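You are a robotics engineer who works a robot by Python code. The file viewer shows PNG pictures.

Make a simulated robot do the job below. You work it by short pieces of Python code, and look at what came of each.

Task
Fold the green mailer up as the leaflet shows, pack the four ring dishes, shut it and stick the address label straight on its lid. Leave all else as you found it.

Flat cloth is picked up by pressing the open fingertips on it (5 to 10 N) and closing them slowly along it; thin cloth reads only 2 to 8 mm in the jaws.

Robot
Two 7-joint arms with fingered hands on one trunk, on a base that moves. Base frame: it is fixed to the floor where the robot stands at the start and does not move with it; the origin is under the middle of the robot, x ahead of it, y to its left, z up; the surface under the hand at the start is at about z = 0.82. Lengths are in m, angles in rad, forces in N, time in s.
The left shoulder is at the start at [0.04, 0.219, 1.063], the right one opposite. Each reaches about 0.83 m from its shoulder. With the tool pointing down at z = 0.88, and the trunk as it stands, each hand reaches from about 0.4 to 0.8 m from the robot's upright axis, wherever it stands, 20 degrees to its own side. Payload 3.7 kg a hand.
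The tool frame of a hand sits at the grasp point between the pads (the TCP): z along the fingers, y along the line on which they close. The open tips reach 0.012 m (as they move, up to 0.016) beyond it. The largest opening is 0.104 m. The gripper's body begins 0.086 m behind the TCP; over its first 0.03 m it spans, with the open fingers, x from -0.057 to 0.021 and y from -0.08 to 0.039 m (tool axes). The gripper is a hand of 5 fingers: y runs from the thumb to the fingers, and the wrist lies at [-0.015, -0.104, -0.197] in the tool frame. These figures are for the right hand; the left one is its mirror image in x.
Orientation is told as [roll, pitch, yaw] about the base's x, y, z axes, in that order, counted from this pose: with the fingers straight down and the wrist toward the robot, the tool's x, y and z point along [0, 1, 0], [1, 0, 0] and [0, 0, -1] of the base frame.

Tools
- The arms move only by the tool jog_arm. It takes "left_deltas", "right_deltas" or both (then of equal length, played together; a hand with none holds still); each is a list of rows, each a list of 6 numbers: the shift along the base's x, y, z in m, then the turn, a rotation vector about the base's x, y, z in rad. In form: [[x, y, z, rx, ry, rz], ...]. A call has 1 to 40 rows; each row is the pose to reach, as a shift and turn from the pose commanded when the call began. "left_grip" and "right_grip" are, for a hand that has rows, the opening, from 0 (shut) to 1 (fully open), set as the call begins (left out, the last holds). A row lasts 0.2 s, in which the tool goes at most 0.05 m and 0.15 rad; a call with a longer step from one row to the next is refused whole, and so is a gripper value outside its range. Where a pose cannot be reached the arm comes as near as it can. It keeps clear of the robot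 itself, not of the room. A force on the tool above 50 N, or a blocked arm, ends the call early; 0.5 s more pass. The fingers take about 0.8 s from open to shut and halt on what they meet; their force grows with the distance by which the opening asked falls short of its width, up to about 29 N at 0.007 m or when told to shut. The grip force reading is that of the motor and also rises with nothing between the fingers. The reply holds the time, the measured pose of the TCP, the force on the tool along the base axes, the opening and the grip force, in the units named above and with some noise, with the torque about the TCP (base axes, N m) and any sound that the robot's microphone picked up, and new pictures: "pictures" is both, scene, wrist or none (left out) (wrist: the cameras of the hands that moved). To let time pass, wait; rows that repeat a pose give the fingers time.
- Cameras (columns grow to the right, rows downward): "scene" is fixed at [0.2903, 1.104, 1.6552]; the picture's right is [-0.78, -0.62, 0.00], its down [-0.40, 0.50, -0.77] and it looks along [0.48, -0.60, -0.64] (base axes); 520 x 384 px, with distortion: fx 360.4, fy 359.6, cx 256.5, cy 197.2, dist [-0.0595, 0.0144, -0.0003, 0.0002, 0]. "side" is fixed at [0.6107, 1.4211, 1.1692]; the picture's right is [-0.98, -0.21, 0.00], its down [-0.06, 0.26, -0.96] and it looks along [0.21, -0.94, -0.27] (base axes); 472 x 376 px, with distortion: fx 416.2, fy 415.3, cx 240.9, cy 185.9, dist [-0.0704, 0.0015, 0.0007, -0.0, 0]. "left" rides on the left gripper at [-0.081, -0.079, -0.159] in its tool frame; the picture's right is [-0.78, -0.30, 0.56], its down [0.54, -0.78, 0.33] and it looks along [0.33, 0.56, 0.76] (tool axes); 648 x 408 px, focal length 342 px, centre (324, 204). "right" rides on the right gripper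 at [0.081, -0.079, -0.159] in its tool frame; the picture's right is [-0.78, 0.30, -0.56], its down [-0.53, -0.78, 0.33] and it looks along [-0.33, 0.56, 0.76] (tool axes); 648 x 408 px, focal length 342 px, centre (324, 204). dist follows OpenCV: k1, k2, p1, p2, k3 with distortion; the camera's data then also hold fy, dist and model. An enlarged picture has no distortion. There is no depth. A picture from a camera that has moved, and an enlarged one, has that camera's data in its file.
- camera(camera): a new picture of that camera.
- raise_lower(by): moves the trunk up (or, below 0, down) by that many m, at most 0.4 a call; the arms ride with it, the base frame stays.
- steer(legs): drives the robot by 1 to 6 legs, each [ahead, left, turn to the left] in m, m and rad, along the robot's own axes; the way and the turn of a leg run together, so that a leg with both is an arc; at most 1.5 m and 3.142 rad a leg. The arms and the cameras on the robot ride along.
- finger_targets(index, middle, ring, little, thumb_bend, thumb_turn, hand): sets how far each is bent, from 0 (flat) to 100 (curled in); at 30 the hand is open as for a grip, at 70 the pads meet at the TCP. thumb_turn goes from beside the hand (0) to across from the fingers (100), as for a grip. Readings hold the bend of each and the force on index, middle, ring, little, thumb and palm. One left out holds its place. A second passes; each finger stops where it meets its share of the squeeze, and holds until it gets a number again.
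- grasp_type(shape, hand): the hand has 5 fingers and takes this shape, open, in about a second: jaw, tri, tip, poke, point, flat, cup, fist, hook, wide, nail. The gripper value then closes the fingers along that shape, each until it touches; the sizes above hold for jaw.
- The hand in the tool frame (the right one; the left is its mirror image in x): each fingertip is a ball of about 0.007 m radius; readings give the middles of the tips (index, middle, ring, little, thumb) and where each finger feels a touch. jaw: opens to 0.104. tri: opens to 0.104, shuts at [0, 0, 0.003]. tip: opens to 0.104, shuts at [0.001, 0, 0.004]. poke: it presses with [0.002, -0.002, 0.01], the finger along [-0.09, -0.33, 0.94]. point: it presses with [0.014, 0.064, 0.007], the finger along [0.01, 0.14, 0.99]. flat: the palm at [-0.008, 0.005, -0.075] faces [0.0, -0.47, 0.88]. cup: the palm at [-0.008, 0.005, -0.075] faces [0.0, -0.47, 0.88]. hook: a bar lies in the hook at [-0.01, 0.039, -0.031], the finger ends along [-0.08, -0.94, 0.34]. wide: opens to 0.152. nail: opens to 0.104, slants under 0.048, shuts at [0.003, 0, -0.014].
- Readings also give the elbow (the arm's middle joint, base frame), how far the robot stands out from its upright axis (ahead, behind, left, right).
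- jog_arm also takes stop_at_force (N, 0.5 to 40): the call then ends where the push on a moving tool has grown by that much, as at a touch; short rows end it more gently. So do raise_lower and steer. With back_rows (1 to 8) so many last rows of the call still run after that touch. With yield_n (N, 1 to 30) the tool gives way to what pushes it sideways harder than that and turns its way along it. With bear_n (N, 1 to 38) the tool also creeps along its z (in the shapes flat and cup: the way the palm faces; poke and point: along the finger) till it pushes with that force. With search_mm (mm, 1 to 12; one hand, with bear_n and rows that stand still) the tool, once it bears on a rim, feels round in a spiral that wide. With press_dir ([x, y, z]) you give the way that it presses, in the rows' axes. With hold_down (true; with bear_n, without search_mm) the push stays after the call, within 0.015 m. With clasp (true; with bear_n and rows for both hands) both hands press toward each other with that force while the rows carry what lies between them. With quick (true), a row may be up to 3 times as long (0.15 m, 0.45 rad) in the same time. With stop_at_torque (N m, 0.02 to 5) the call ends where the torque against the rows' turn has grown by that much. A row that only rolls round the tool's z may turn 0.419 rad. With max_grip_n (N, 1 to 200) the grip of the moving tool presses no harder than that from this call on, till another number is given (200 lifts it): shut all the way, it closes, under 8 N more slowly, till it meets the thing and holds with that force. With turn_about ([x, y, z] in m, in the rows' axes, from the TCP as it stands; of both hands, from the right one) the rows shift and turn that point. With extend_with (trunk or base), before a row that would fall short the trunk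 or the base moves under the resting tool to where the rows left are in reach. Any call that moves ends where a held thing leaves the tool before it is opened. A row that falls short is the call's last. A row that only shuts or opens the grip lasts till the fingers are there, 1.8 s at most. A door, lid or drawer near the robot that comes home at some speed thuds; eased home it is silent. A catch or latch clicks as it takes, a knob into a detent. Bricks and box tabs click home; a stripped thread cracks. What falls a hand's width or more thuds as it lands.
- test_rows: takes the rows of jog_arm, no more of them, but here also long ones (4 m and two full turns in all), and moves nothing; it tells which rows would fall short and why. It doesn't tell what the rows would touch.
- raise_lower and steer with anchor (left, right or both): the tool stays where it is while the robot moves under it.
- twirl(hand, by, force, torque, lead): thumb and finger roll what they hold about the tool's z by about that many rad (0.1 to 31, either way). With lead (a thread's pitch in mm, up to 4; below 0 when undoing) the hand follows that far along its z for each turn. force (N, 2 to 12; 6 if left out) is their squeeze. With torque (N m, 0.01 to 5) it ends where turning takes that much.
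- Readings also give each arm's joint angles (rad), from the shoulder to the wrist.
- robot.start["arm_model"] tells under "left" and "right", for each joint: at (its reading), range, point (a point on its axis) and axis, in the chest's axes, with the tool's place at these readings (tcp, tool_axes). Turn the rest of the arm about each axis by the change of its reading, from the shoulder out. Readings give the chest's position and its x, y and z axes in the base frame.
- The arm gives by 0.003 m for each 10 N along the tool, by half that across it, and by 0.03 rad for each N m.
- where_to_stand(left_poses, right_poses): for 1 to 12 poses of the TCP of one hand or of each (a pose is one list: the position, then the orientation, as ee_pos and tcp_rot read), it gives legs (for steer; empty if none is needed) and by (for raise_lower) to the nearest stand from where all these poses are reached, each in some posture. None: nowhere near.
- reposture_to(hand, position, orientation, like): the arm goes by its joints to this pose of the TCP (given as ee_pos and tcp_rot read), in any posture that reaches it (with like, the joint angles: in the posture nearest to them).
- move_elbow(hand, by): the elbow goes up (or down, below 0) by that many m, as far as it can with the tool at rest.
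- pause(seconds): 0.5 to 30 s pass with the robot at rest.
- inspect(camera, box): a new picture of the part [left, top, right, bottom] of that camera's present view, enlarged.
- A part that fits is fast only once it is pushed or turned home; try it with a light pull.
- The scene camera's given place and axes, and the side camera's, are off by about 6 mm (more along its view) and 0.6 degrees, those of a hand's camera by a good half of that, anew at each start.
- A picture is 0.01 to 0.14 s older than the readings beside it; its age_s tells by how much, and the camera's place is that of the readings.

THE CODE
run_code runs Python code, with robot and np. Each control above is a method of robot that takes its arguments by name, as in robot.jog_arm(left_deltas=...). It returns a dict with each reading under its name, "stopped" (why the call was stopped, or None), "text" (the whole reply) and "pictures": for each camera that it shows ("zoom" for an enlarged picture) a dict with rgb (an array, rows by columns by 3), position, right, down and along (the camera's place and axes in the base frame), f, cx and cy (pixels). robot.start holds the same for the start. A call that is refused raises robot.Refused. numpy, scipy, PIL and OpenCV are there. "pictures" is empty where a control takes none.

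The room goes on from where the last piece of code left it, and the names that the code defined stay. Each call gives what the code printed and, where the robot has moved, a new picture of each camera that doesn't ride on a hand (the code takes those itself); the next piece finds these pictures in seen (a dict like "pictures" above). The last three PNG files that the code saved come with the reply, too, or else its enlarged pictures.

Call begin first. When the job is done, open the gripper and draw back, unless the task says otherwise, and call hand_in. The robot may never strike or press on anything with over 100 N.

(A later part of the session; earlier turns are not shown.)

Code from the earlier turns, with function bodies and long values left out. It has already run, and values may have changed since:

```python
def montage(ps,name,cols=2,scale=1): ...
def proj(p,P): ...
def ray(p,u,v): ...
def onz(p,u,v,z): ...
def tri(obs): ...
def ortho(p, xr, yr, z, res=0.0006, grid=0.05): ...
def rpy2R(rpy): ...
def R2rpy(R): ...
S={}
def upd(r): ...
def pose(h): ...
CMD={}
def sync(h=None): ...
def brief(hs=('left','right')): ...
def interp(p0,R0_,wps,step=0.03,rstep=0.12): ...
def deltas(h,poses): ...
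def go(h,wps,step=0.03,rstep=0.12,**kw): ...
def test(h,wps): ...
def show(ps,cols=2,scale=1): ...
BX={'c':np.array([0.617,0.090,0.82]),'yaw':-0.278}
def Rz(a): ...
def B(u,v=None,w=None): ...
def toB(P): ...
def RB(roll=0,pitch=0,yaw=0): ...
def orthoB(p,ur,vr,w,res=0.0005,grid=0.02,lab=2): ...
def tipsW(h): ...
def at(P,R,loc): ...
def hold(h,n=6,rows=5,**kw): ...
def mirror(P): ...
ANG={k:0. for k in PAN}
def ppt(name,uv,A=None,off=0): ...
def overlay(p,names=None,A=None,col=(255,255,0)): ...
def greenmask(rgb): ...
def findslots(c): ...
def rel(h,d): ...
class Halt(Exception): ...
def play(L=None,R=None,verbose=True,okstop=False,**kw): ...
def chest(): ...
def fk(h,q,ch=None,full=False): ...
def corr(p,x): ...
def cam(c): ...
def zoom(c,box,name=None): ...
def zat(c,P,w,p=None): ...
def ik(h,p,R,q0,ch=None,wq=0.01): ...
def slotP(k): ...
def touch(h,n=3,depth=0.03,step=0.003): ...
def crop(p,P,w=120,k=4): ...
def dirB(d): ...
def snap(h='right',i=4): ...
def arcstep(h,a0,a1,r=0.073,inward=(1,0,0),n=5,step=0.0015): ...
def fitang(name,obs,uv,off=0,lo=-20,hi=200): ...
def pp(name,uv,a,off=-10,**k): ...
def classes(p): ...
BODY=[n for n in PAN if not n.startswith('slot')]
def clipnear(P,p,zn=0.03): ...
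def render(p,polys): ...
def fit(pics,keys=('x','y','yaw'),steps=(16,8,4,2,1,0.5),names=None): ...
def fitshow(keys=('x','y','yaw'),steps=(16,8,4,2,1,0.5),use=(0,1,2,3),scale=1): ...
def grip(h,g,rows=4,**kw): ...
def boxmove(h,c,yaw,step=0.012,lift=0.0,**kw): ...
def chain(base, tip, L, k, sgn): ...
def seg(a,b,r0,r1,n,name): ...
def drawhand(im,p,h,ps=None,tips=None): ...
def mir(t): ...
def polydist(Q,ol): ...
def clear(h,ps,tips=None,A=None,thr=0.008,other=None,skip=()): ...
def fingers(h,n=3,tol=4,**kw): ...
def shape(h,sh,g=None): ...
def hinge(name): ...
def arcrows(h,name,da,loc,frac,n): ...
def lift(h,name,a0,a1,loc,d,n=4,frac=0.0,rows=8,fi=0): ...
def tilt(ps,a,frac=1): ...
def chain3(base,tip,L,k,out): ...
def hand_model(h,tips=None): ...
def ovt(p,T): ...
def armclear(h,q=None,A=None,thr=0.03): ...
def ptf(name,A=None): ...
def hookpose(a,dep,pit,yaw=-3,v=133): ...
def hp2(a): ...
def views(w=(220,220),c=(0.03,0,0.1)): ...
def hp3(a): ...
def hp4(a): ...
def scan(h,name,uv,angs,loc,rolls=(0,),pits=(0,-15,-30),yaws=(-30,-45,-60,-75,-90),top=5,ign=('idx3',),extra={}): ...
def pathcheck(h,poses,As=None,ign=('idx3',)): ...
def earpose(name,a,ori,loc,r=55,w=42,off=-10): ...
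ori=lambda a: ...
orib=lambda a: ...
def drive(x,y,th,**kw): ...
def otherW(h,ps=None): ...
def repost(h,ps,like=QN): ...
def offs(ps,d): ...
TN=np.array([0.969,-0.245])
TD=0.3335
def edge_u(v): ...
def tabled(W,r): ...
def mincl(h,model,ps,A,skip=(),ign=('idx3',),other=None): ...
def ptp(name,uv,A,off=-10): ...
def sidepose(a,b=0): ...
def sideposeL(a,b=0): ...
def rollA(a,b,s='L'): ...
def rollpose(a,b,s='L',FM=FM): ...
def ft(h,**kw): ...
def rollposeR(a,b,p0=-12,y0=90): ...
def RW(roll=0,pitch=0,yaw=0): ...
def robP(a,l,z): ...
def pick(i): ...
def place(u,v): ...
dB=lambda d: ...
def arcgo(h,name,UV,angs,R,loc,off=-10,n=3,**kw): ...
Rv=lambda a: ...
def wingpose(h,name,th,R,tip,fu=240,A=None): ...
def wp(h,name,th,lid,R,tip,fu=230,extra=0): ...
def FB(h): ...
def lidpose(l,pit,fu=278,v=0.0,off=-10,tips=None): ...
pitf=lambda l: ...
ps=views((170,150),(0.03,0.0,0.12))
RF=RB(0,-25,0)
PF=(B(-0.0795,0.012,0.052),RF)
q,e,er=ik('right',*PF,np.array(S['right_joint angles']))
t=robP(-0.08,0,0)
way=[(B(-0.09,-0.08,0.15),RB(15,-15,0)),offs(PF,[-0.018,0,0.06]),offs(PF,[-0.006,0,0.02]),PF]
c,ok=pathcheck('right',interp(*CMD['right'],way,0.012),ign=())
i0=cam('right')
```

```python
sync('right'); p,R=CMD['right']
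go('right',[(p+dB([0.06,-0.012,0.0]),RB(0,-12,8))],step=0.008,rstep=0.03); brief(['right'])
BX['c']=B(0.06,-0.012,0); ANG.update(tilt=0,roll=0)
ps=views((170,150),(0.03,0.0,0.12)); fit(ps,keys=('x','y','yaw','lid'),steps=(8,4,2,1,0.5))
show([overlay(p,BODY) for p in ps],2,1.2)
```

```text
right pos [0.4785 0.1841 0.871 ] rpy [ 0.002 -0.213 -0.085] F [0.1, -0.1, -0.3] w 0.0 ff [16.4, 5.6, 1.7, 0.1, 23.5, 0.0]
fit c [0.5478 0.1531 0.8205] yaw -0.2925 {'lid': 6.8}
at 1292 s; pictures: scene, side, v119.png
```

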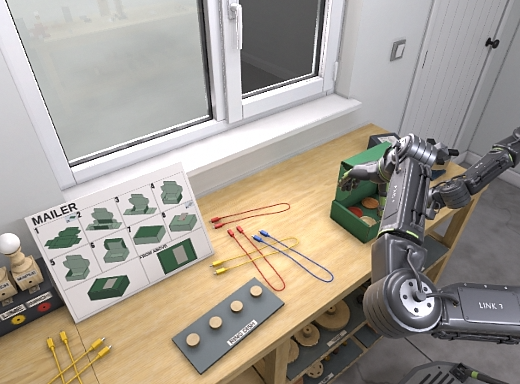

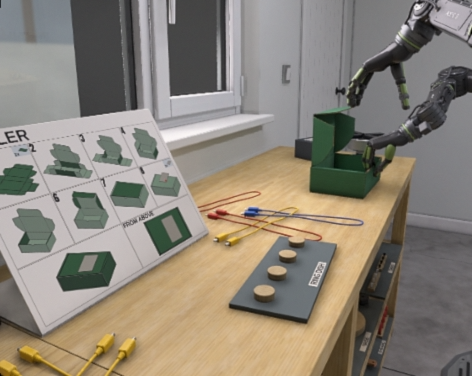

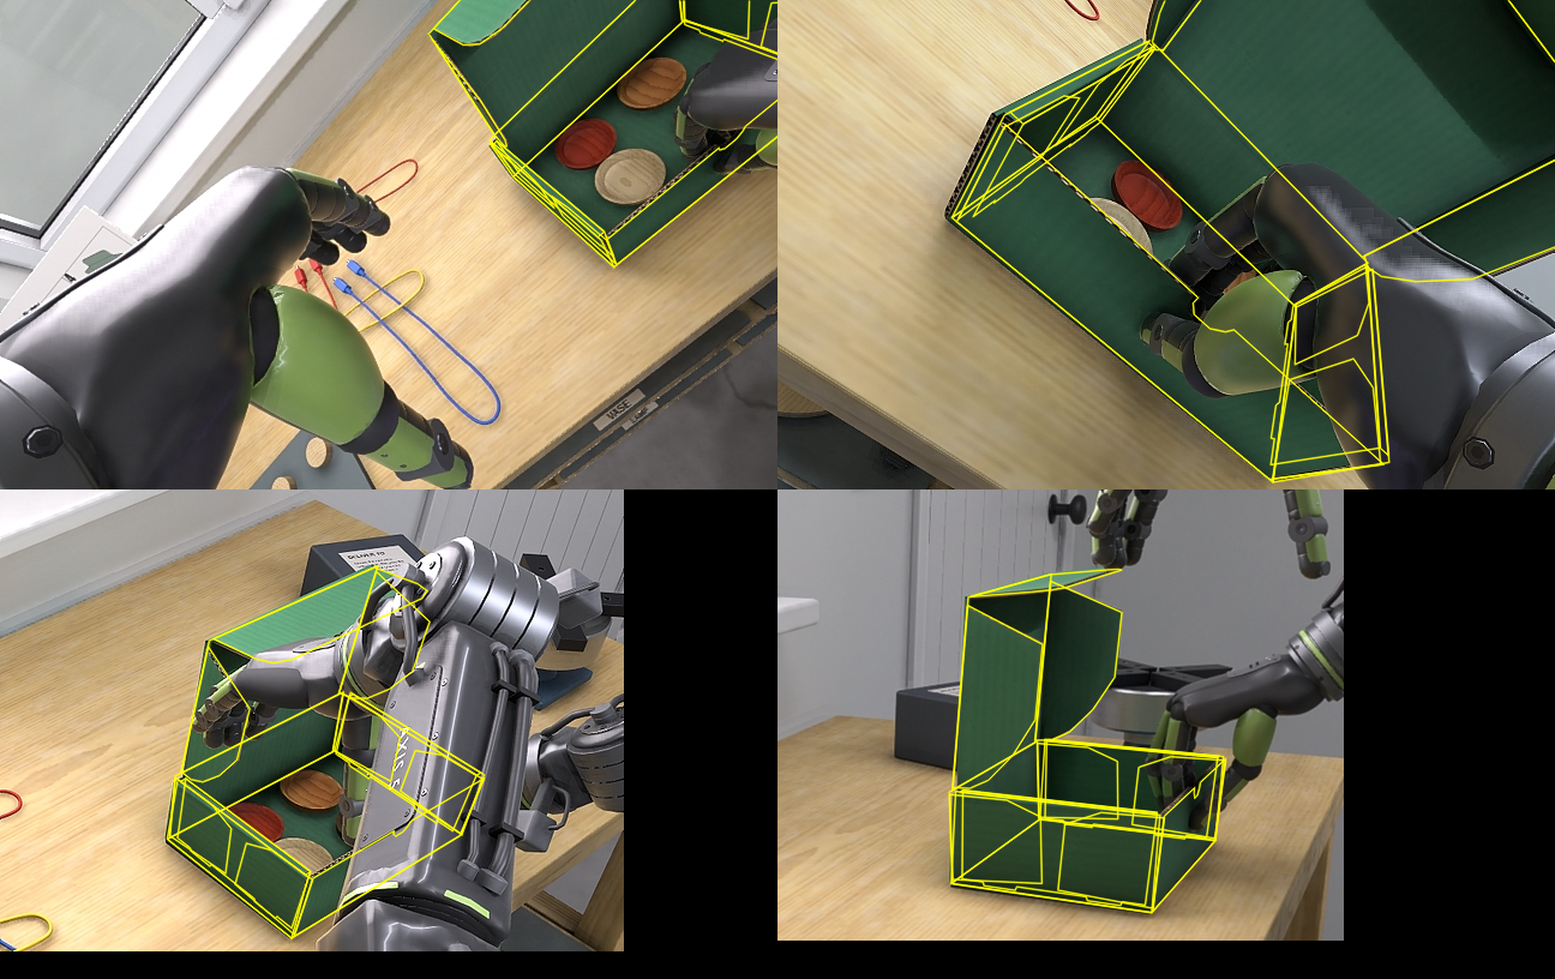

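```python
r=upd(robot.steer(legs=[[0.07,0,0]],anchor='right')); sync('left'); sync('right'); print(S['robot x, y, heading'],r['stopped']); brief(['right']); print(S['right_joint angles'])
hold('right',10,rows=6,press_dir=[0,0,-1])
ps=views((170,150),(0.03,0.0,0.12)); fit(ps,keys=('x','y','yaw','lid'),steps=(2,1,0.5))
tL=np.array(S['left_fingertips']); VL=0.0
p0=lidpose(ANG['lid'],20,fu=282,v=VL,off=-20)
way=[offs(p0,[0.0,0,0.06]),p0]
c,ok=pathcheck('left',interp(*CMD['left'],way,0.015),ign=())
ls=list(range(8,45,4)); 
for l in ls: print(l,mincl('left',hand_model('left'),lidpose(l,pitf(l),fu=282,v=VL),{'lid':l},ign=('idx3','mid3','ring3'),other=otherW('left')),clear('right',pose('right'),A={'lid':l},thr=0.02,skip=('front',)))
show([overlay(p,BODY) for p in ps],2,1.2)
```

```text
[0.037, 0.3087, -0.273] None
right pos [0.4753 0.1843 0.8719] rpy [ 0.    -0.213 -0.085] F [-1.1, 0.1, -0.2] w 0.0 ff [16.6, 4.3, 2.0, 1.0, 24.0, 0.0]
[1.529, 0.415, -1.885, 2.108, 0.48, -1.377, 1.754]
right pos [0.4751 0.185  0.8705] rpy [ 0.002 -0.22  -0.085] F [-1.4, -1.5, 11.0] w 0.0 ff [18.0, 3.8, 2.3, 2.1, 26.4, 0.1]
fit c [0.547  0.1575 0.8205] yaw -0.2525 {'lid': 7.6}
  check left 9.8 ('idx3-lid', 21) every row is in reach
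8 (0.0026, 'ring2-lid') {}
12 (0.0034, 'ring2-lid') {}
16 (0.0042, 'ring2-lid') {}
20 (0.0051, 'ring2-lid') {}
24 (0.0055, 'ring2-lid') {}
28 (0.0059, 'ring2-lid') {}
32 (0.0063, 'ring2-lid') {}
36 (0.0068, 'ring2-lid') {}
40 (0.0012, 'th3-OTHER') {'palm-tuck': 15, 'ring1-tuck': 19, 'lit1-tuck': 17}
44 (-0.0106, 'th3-OTHER') {'idx1-tuck': 10, 'palm-tuck': 4, 'mid1-tuck': 11, 'ring1-tuck': 9, 'lit1-tuck': 6}
at 1302 s; pictures: scene, side, v120.png
```

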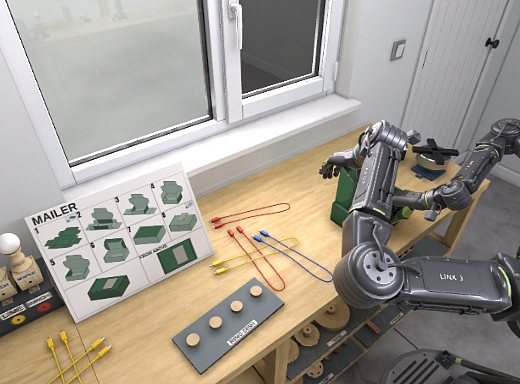

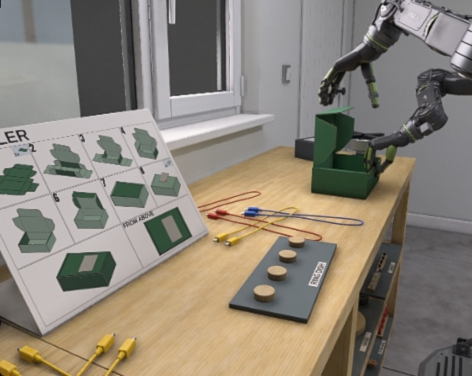

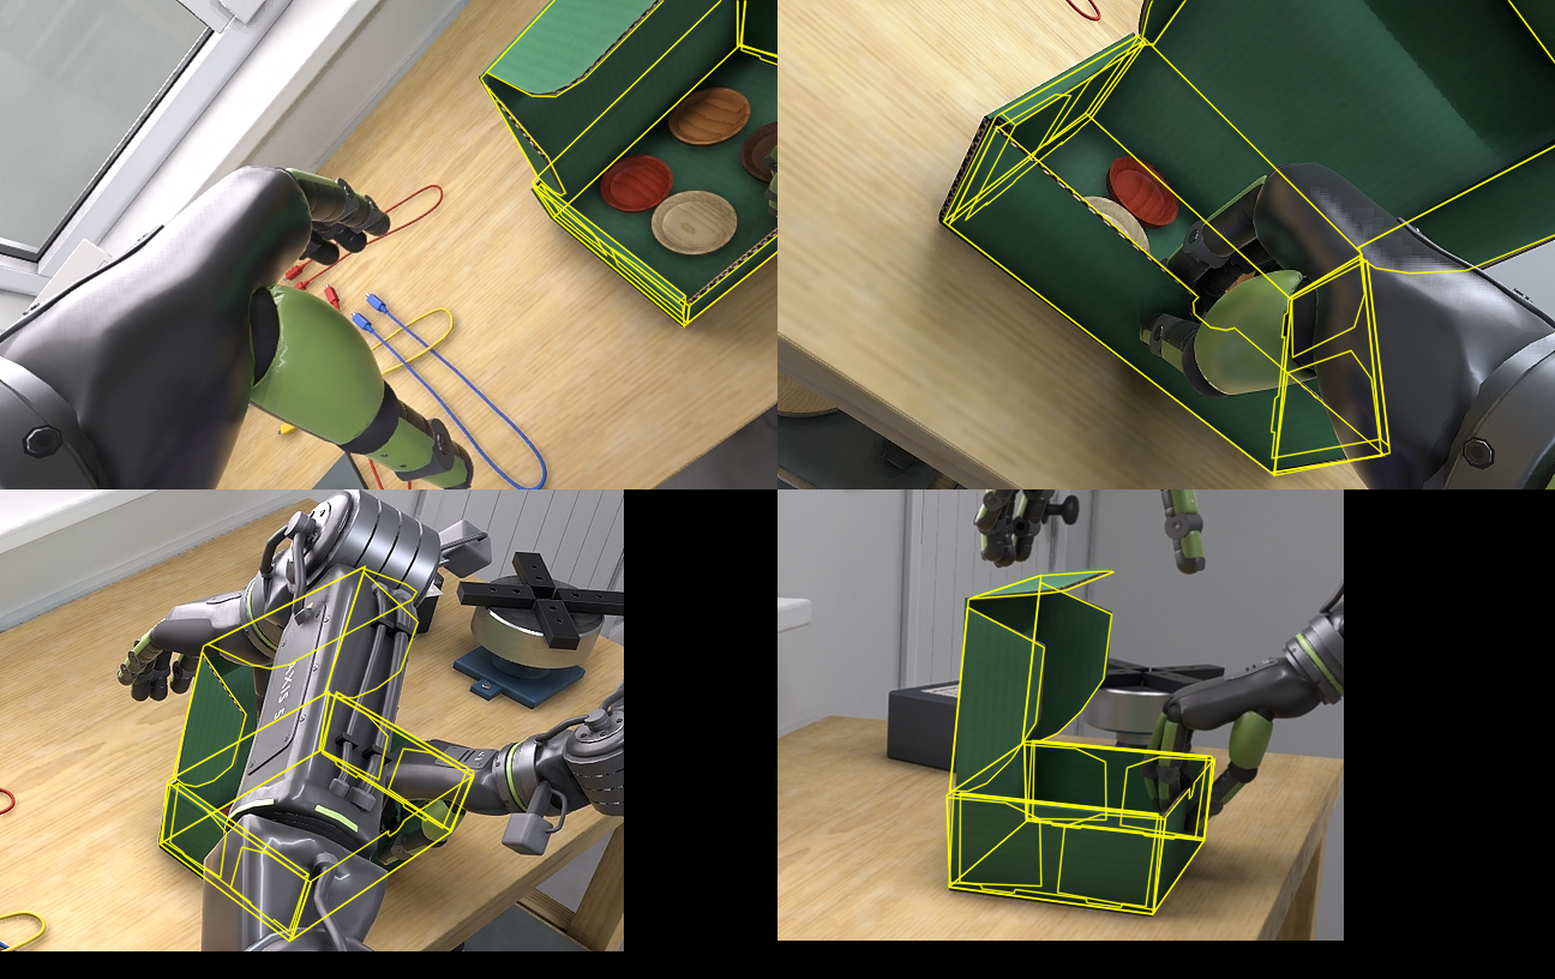

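```python
pitf=lambda l: float(np.interp(l,[8,20,40],[20,16,14]))
go('left',way[:1],step=0.03); go('left',way[1:],step=0.012,stop_at_force=3)
for l in range(8,29,4):
    go('left',lidpose(l,pitf(l),fu=282,v=VL),step=0.006); print(l,FB('left'),S['left_finger forces'],FB('right'))
    if np.linalg.norm(FB('left'))>4 or FB('right')[2]<4: break
ANG['lid']=l
ps=views((170,150),(0.03,0.0,0.12)); show([overlay(ps[0],BODY),ps[1],zat('left',B(0.06,-0.11,0.085),160),zat('right',B(0.06,0.11,0.085),130),ps[2],overlay(ps[3],['lid','sideL','tuck'])],3,1)
```

```text
8 [ 0.1 -1.1 -0.2] [0.3, 0.1, 0.0, 0.0, 0.1, 0.0] [-1.1  0.8 10.8]
12 [0.2 0.1 0. ] [0.5, 0.3, 0.0, 0.1, 0.1, 0.0] [-0.2  1.1 10.5]
16 [0.8 0.7 0.5] [0.3, 0.6, 0.0, 0.1, 0.1, 0.0] [-2.2  1.2 11.2]
20 [1.6 0.2 0.7] [0.5, 0.3, 0.0, 0.0, 0.1, 0.0] [-3.1  0.4 10.2]
24 [1.  0.1 1.2] [1.5, 0.0, 0.0, 0.1, 0.0, 0.0] [-2.4  0.6  9.8]
28 [ 1.2  0.3 -0.2] [1.5, 0.0, 0.0, 0.0, 0.1, 0.0] [-3.6  0.9 10. ]
at 1317 s; pictures: scene, side, v121.png
```

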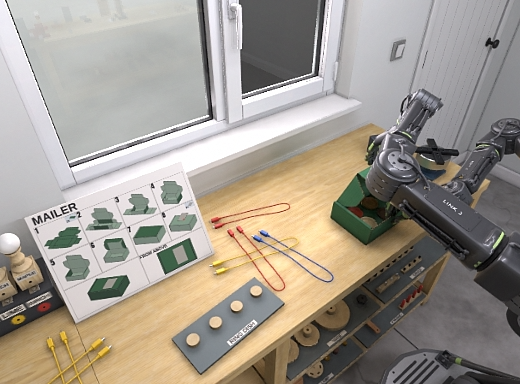

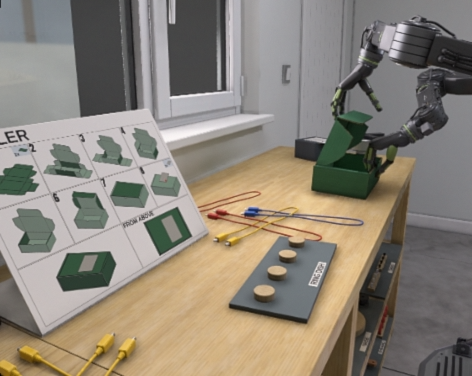

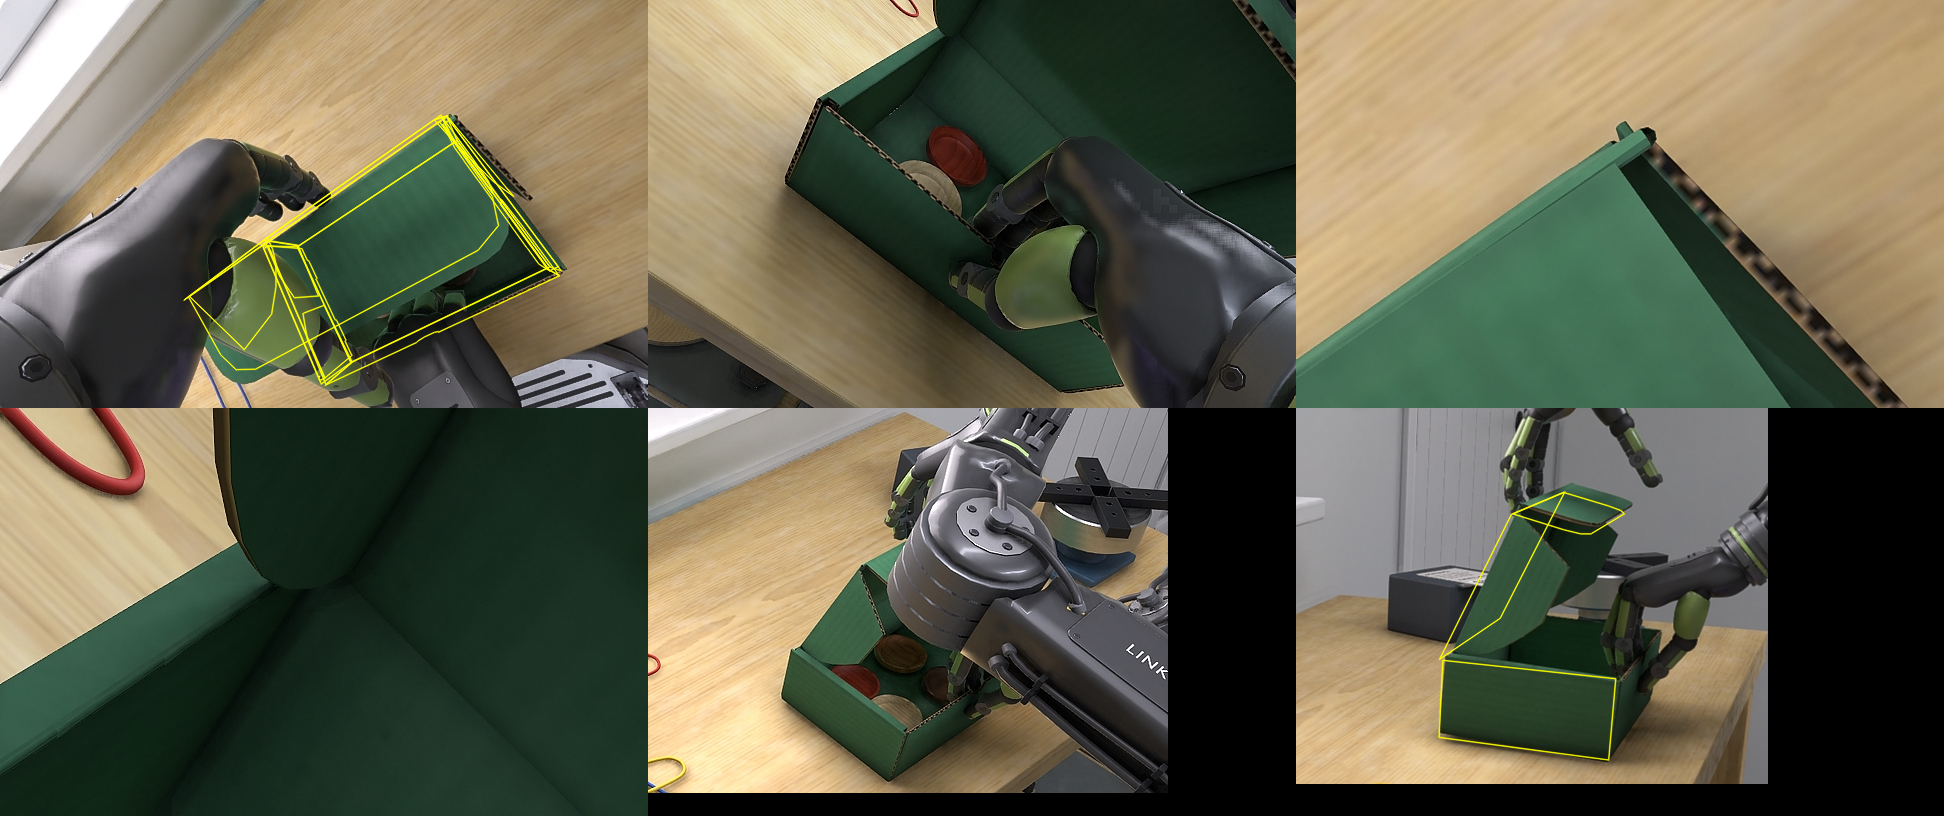

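```python
for l in range(31,42,3):
    go('left',offs(lidpose(l,pitf(l),fu=282,v=VL),[0.001,0,-0.002]),step=0.006); print(l,FB('left'),S['left_finger forces'],FB('right'))
    if np.linalg.norm(FB('left'))>5 or FB('right')[2]<4: break
ANG['lid']=l
ps=views((170,150),(0.03,0.0,0.12)); show([overlay(ps[0],BODY),ps[1],zat('scene',B(0.04,0.11,0.1),70),zat('right',B(0.05,0.11,0.085),160),ps[2],overlay(ps[3],['lid','sideL','tuck'])],3,1)
```

```text
31 [ 1.7 -0.5  1.8] [1.8, 0.0, 0.0, 0.1, 0.1, 0.0] [-3.2  0.2  9.8]
34 [ 2.  -0.7  4.4] [4.1, 0.0, 0.1, 0.0, 0.0, 0.0] [-4.1  0.2  9.7]
37 [ 3.9 -0.7  5.4] [6.4, 0.0, 0.0, 0.1, 0.1, 0.1] [-4.6  0.5  9.5]
at 1319 s; pictures: scene, side, v122.png
```

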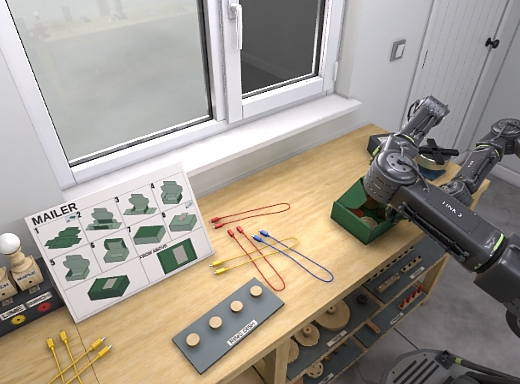

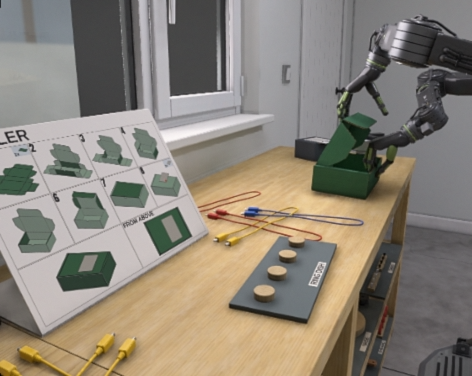

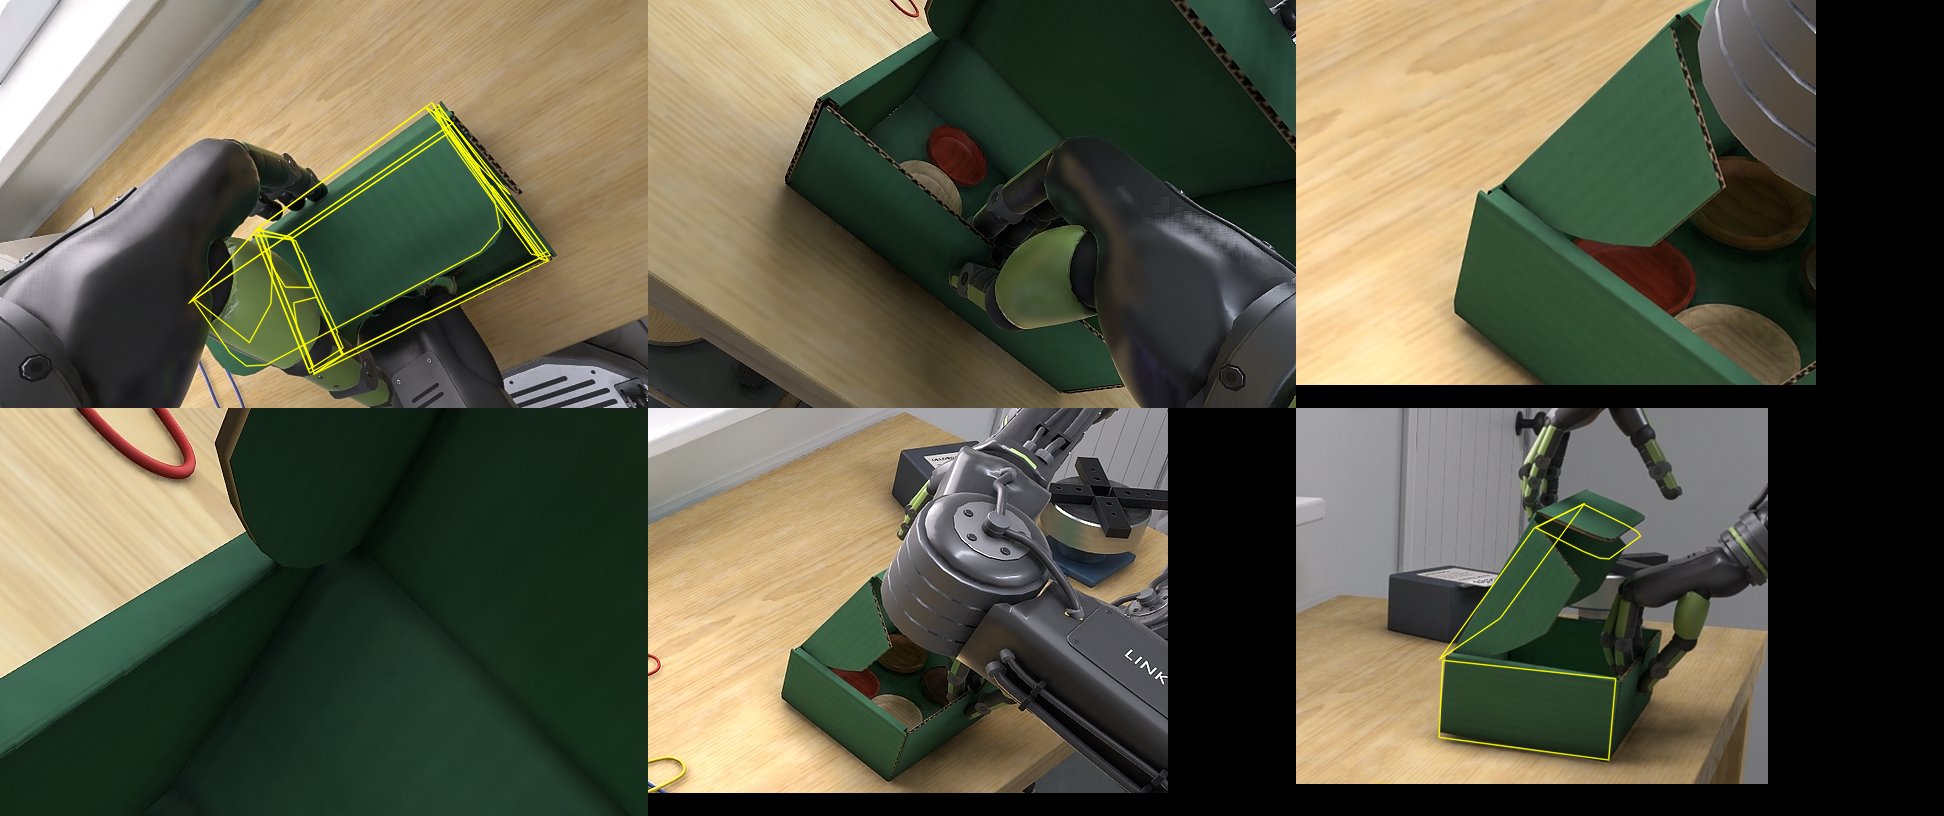

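```python
a=zat('scene',B(0.055,0.112,0.083),36); b=zat('side',B(0.055,0.112,0.083),44); c=zat('right',B(0.058,0.112,0.08),70); d=zat('left',B(0.0,-0.112,0.12),200)
show([a,b,c,d],2,1.3)
```

```text
at 1319 s; pictures: v123.png
```

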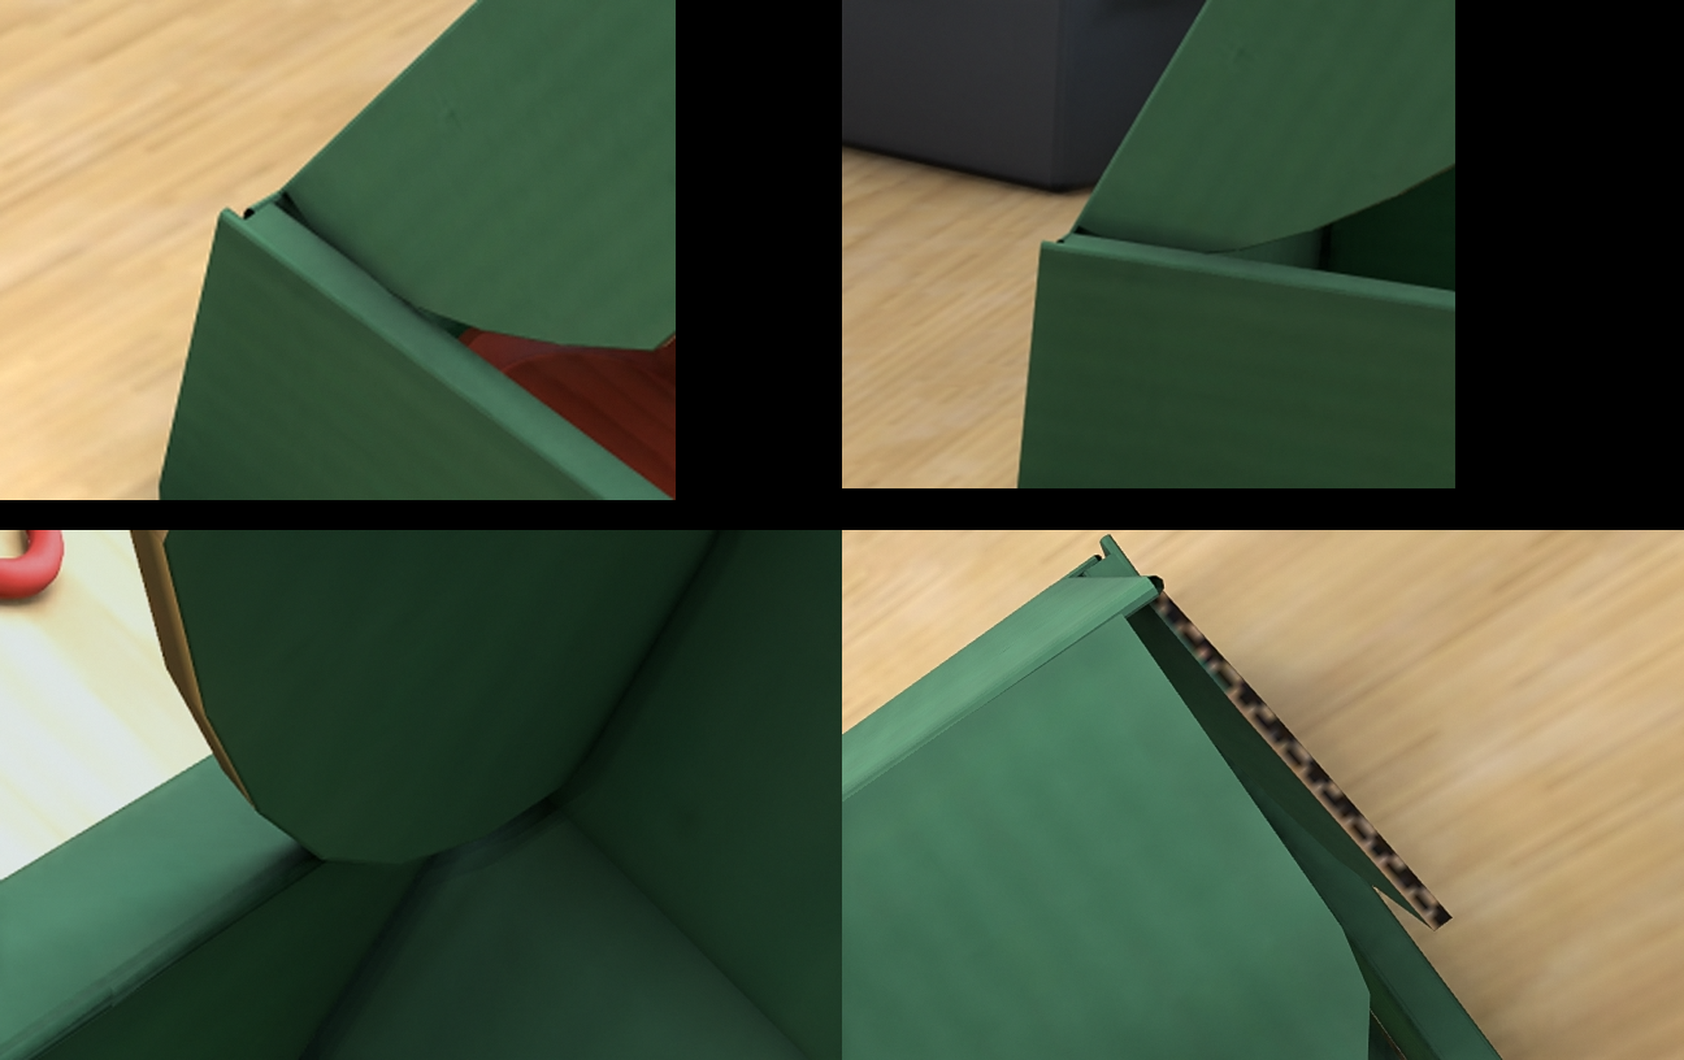

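```python
for l in (28,31,34):
    print(l,'crease top',proj(d,B(ppt('lid',(293,-107.5),dict(ANG,lid=l),-1.5))).round(),[(a_,proj(d,B(ppt('wingR',(271,-170.5),dict(ANG,lid=l,wingR=a_),-1.5))).round()) for a_ in (72,78,84,90)])
print('seen',((1163-842)/1.3,(597-530)/1.3),(464,304))
for l in (32,28,24,20,16):
    go('left',lidpose(l,pitf(l),fu=282,v=VL),step=0.006); print(l,FB('left'),S['left_finger forces'],FB('right'))
go('left',rel('left',[0.012,0,0.04]))
ANG['lid']=20
ps=views((170,150),(0.03,0.0,0.12)); fit(ps,keys=('x','y','yaw','lid','wingR','wingL'),steps=(2,1,0.5))
show([overlay(p,BODY) for p in ps],2,1.2)
```

```text
28 crease top [155. -50.] [(72, array([450., 172.])), (78, array([422., 201.])), (84, array([392., 227.])), (90, array([359., 250.]))]
31 crease top [180. -13.] [(72, array([465., 200.])), (78, array([437., 228.])), (84, array([407., 253.])), (90, array([375., 275.]))]
34 crease top [206.  25.] [(72, array([478., 225.])), (78, array([450., 253.])), (84, array([421., 277.])), (90, array([389., 298.]))]
seen (246.9230769230769, 51.53846153846154) (464, 304)
32 [1.4 0.6 0.7] [1.3, 0.1, 0.0, 0.1, 0.0, 0.0] [-4.3  0.5 10.8]
28 [ 0.4 -0.1 -0.2] [1.0, 0.0, 0.0, 0.0, 0.0, 0.0] [-3.3  0.9  9.1]
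24 [ 0.2  0.  -0.2] [0.6, 0.0, 0.0, 0.1, 0.1, 0.0] [-0.7  0.1 10.2]
20 [-0.8  0.1  0. ] [0.1, 0.1, 0.1, 0.0, 0.1, 0.1] [-0.8  0.6 10.3]
16 [-0.  -0.2  0.8] [0.1, 0.0, 0.0, 0.0, 0.1, 0.0] [ 0.1  0.2 10.2]
fit c [0.545  0.158  0.8205] yaw -0.2325 {'lid': 18.8, 'wingR': 84.0, 'wingL': 84.8}
at 1326 s; pictures: scene, side, v124.png
```

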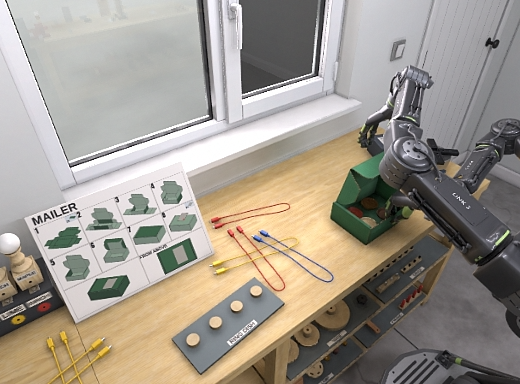

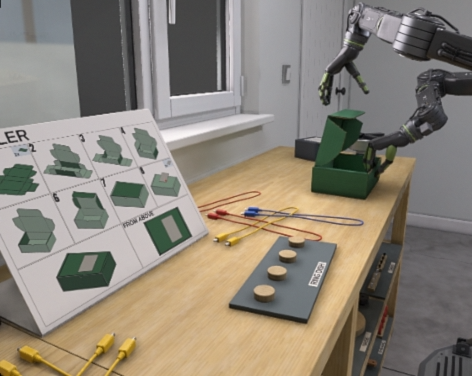

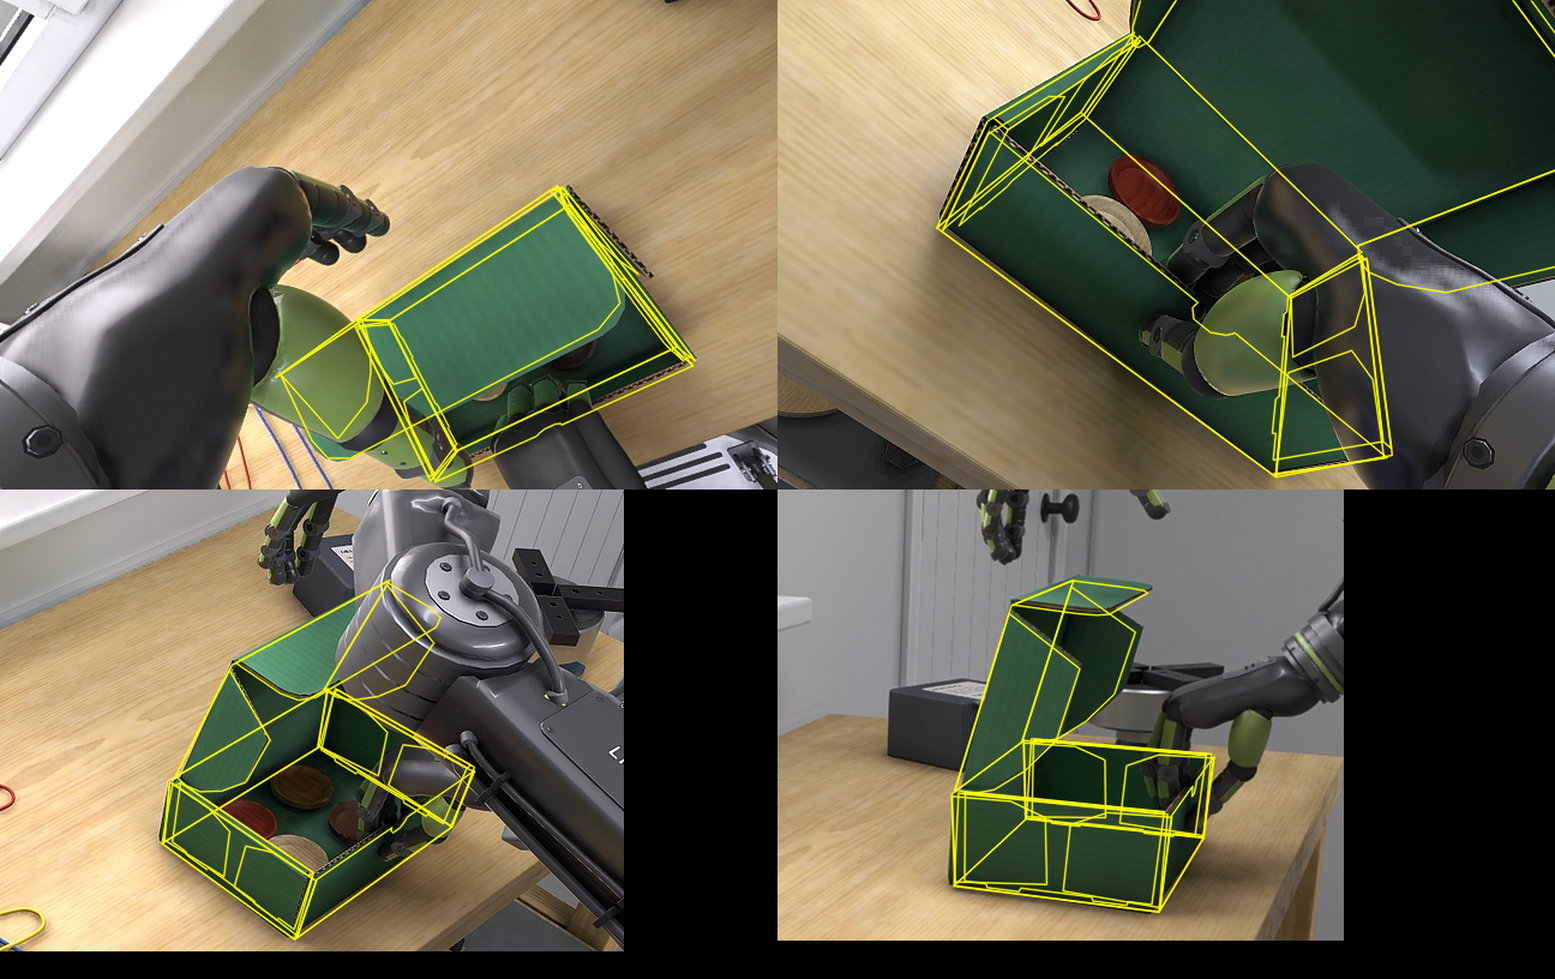

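```python
go('left',[(B(0.03,0.22,0.26),RB(-20,0,-15))],step=0.03)
sync('right'); go('right',rel('right',[0,0,0.0025]),step=0.001,okstop=True); brief(['right'])
grip('right',0.3,5)
way=[rel('right',[-0.006,0,0.025]),rel('right',[-0.018,0,0.06]),(B(-0.07,-0.12,0.17),RB(15,-10,15)),(B(0.0,-0.22,0.2),RB(25,0,15))]
c,ok=pathcheck('right',interp(*CMD['right'],way,0.015),ign=()); assert ok and c>0.002
go('right',way,step=0.02)
shape('left','point'); shape('right','point'); upd(robot.pause(seconds=1))
tipL=np.array(S['left_fingertips'][0]); tipR=np.array(S['right_fingertips'][0]); print(tipL,tipR)
ps=views((170,150),(0.03,0.0,0.12)); fit(ps,keys=('x','y','yaw','lid','wingR','wingL','tuck'),steps=(2,1,0.5))
M=hand_model('right'); O=otherW('right'); res=[]
for ro in(30,45,55):
  for pi in(0,-15,-30):
    for ya in(0,15,30):
        R=RB(ro,pi,ya)
        c=min(mincl('right',M,at(ptp('wingR',(256,-157),{'lid':l,'wingR':a}),R,tipR),{'wingR':a,'lid':l},ign=('idx3',))+(l,a) for l,a in[(19,84),(19,113),(30,113),(45,113),(58,113),(58,88)])
        res.append((round(c[0]*1000,1),(ro,pi,ya),c[1:]))
res.sort(reverse=True)
for r_ in res[:10]: print(r_)
show([overlay(p,BODY) for p in ps],2,1.2)
```

```text
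right pos [0.4758 0.1843 0.8694] rpy [ 0.001 -0.216 -0.083] F [0.5, -0.8, 4.6] w 0.0 ff [18.5, 3.7, 1.7, 2.2, 25.1, 0.1]
  check right 9.6 ('th3-front', 0) every row is in reach
[-0.0142  0.0636  0.0004] [ 0.0143  0.0634 -0.0005]
fit c [0.549  0.157  0.8205] yaw -0.2625 {'lid': 19.6, 'wingR': 80.0, 'wingL': 91.2, 'tuck': 76.0}
(10.3, (55, -15, 0), ('idx2-wingR', 58, 113))
(9.4, (55, -15, 15), ('idx2-wingR', 58, 113))
(9.3, (55, 0, 0), ('th2-tuck', 58, 113))
(8.3, (45, -30, 30), ('idx2-wingR', 58, 113))
(8.1, (55, 0, 15), ('idx2-wingR', 58, 113))
(7.9, (45, -15, 0), ('idx2-wingR', 58, 113))
(7.3, (45, -15, 15), ('idx2-wingR', 58, 113))
(6.3, (45, -30, 15), ('th2-sideR', 58, 113))
(6.3, (45, -30, 0), ('th2-front', 58, 113))
(6.0, (30, -30, 30), ('idx2-wingR', 58, 113))
at 1341 s; pictures: scene, side, v125.png
```

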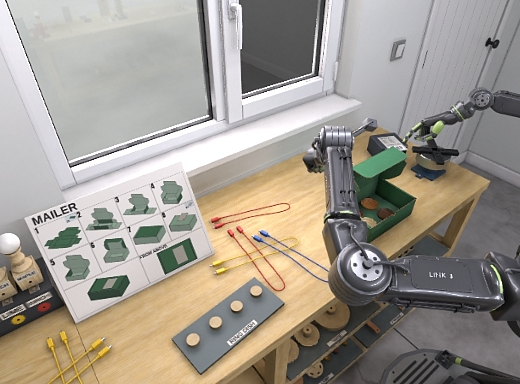

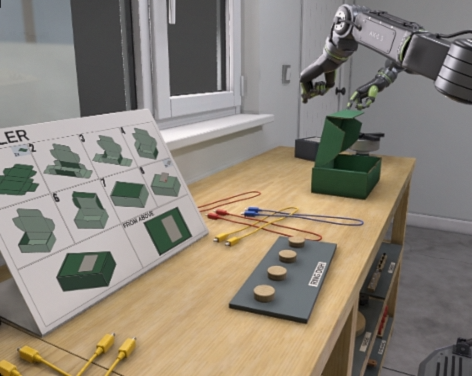

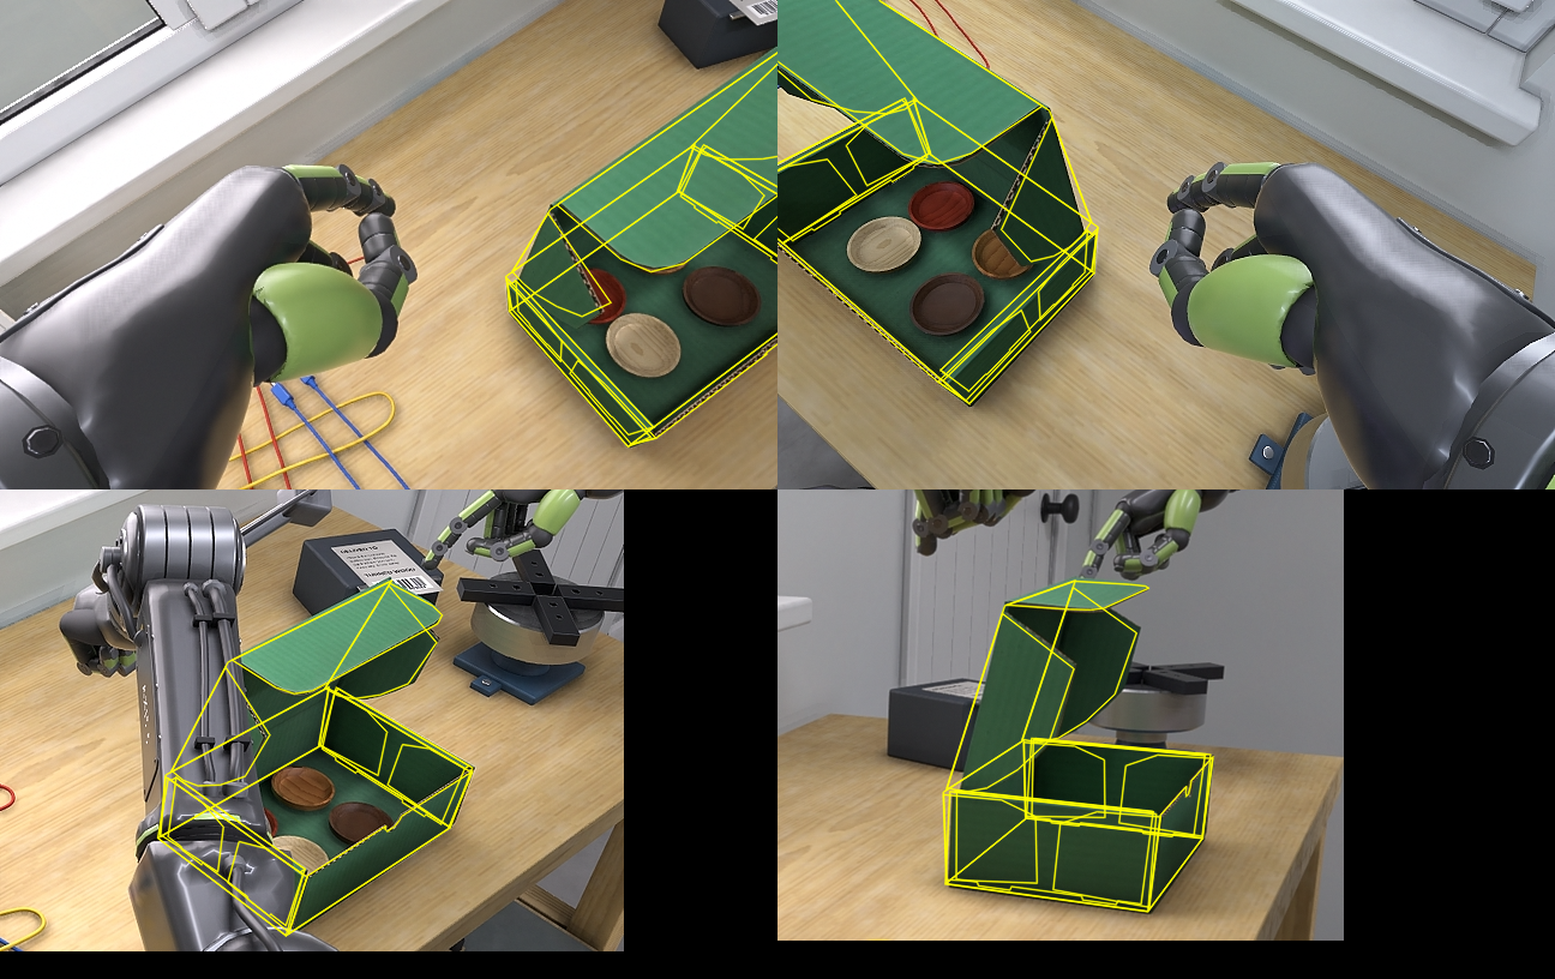

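```python
ANG.update(wingL=84,wingR=82)
RR_=RB(50,-15,10); RL_=RB(-50,-15,-10)
def two(l,a,off=-10): return at(ptp('wingL',(256,157),{'lid':l,'wingL':a},off),RL_,tipL),at(ptp('wingR',(256,-157),{'lid':l,'wingR':a},off),RR_,tipR)
l0=ANG['lid']; a0,b0=two(l0,72)
wl=interp(*CMD['left'],[offs(a0,[0,0.04,0.02]),a0],0.02); wr=interp(*CMD['right'],[offs(b0,[0,-0.04,0.02]),b0],0.02)
c1,o1=pathcheck('left',wl,ign=()); c2,o2=pathcheck('right',wr,ign=())
seq=[(l0,a) for a in range(78,115,6)]+[(l,114) for l in range(23,60,4)]
print(test('left',[two(*s_)[0] for s_ in seq])[:60],test('right',[two(*s_)[1] for s_ in seq])[:60])
assert o1 and o2 and min(c1,c2)>0.003
play(L=wl,R=wr); print(armclear('left',thr=0.04),armclear('right',thr=0.04))
def run2(sq):
    P=[two(*s_) for s_ in sq]; play(L=[p[0] for p in P],R=[p[1] for p in P]); print(sq[-1],FB('left'),S['left_finger forces'][0],FB('right'),S['right_finger forces'][0])
run2([(l0,a) for a in (78,83,88,93)]); run2([(l0,a) for a in (98,103,108,114)])
run2([(l,114) for l in (22,25,28,31)]); run2([(l,114) for l in (34,37,40)])
ANG.update(lid=38,wingL=110,wingR=110)
ps=views((170,150),(0.03,0.0,0.12)); fit(ps,keys=('lid','x','y','yaw'),steps=(4,2,1))
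show([overlay(p,BODY) for p in ps],2,1.2)
```

```text
check left 10.1 ('idx3-wingL', 9) every row is in reach
  check right 8.4 ('idx3-wingR', 7) every row is in reach
every row is in reach
left fingertips at the last pose, as n every row is in reach
right fingertips at the last pose, as 
{} {}
(19.599999999999998, 93) [ 1.5  0.4 -0.3] 0.8 [ 0.  -0.5 -0.5] 0.8
(19.599999999999998, 114) [ 0.3  0.9 -0.9] 1.3 [-0.9 -0.5 -0.2] 1.4
(31, 114) [-0.5 -0.3 -0.7] 0.0 [-0.7  0.7  0.2] 0.0
  !! right off by 0.0064 m 0.002 rad
(40, 114) [0.2 0.1 0.1] 0.0 [0.2 1.  0.9] 0.1
fit c [0.5477 0.1522 0.8205] yaw -0.2575 {'lid': 17.2}
at 1349 s; pictures: scene, side, v126.png
```

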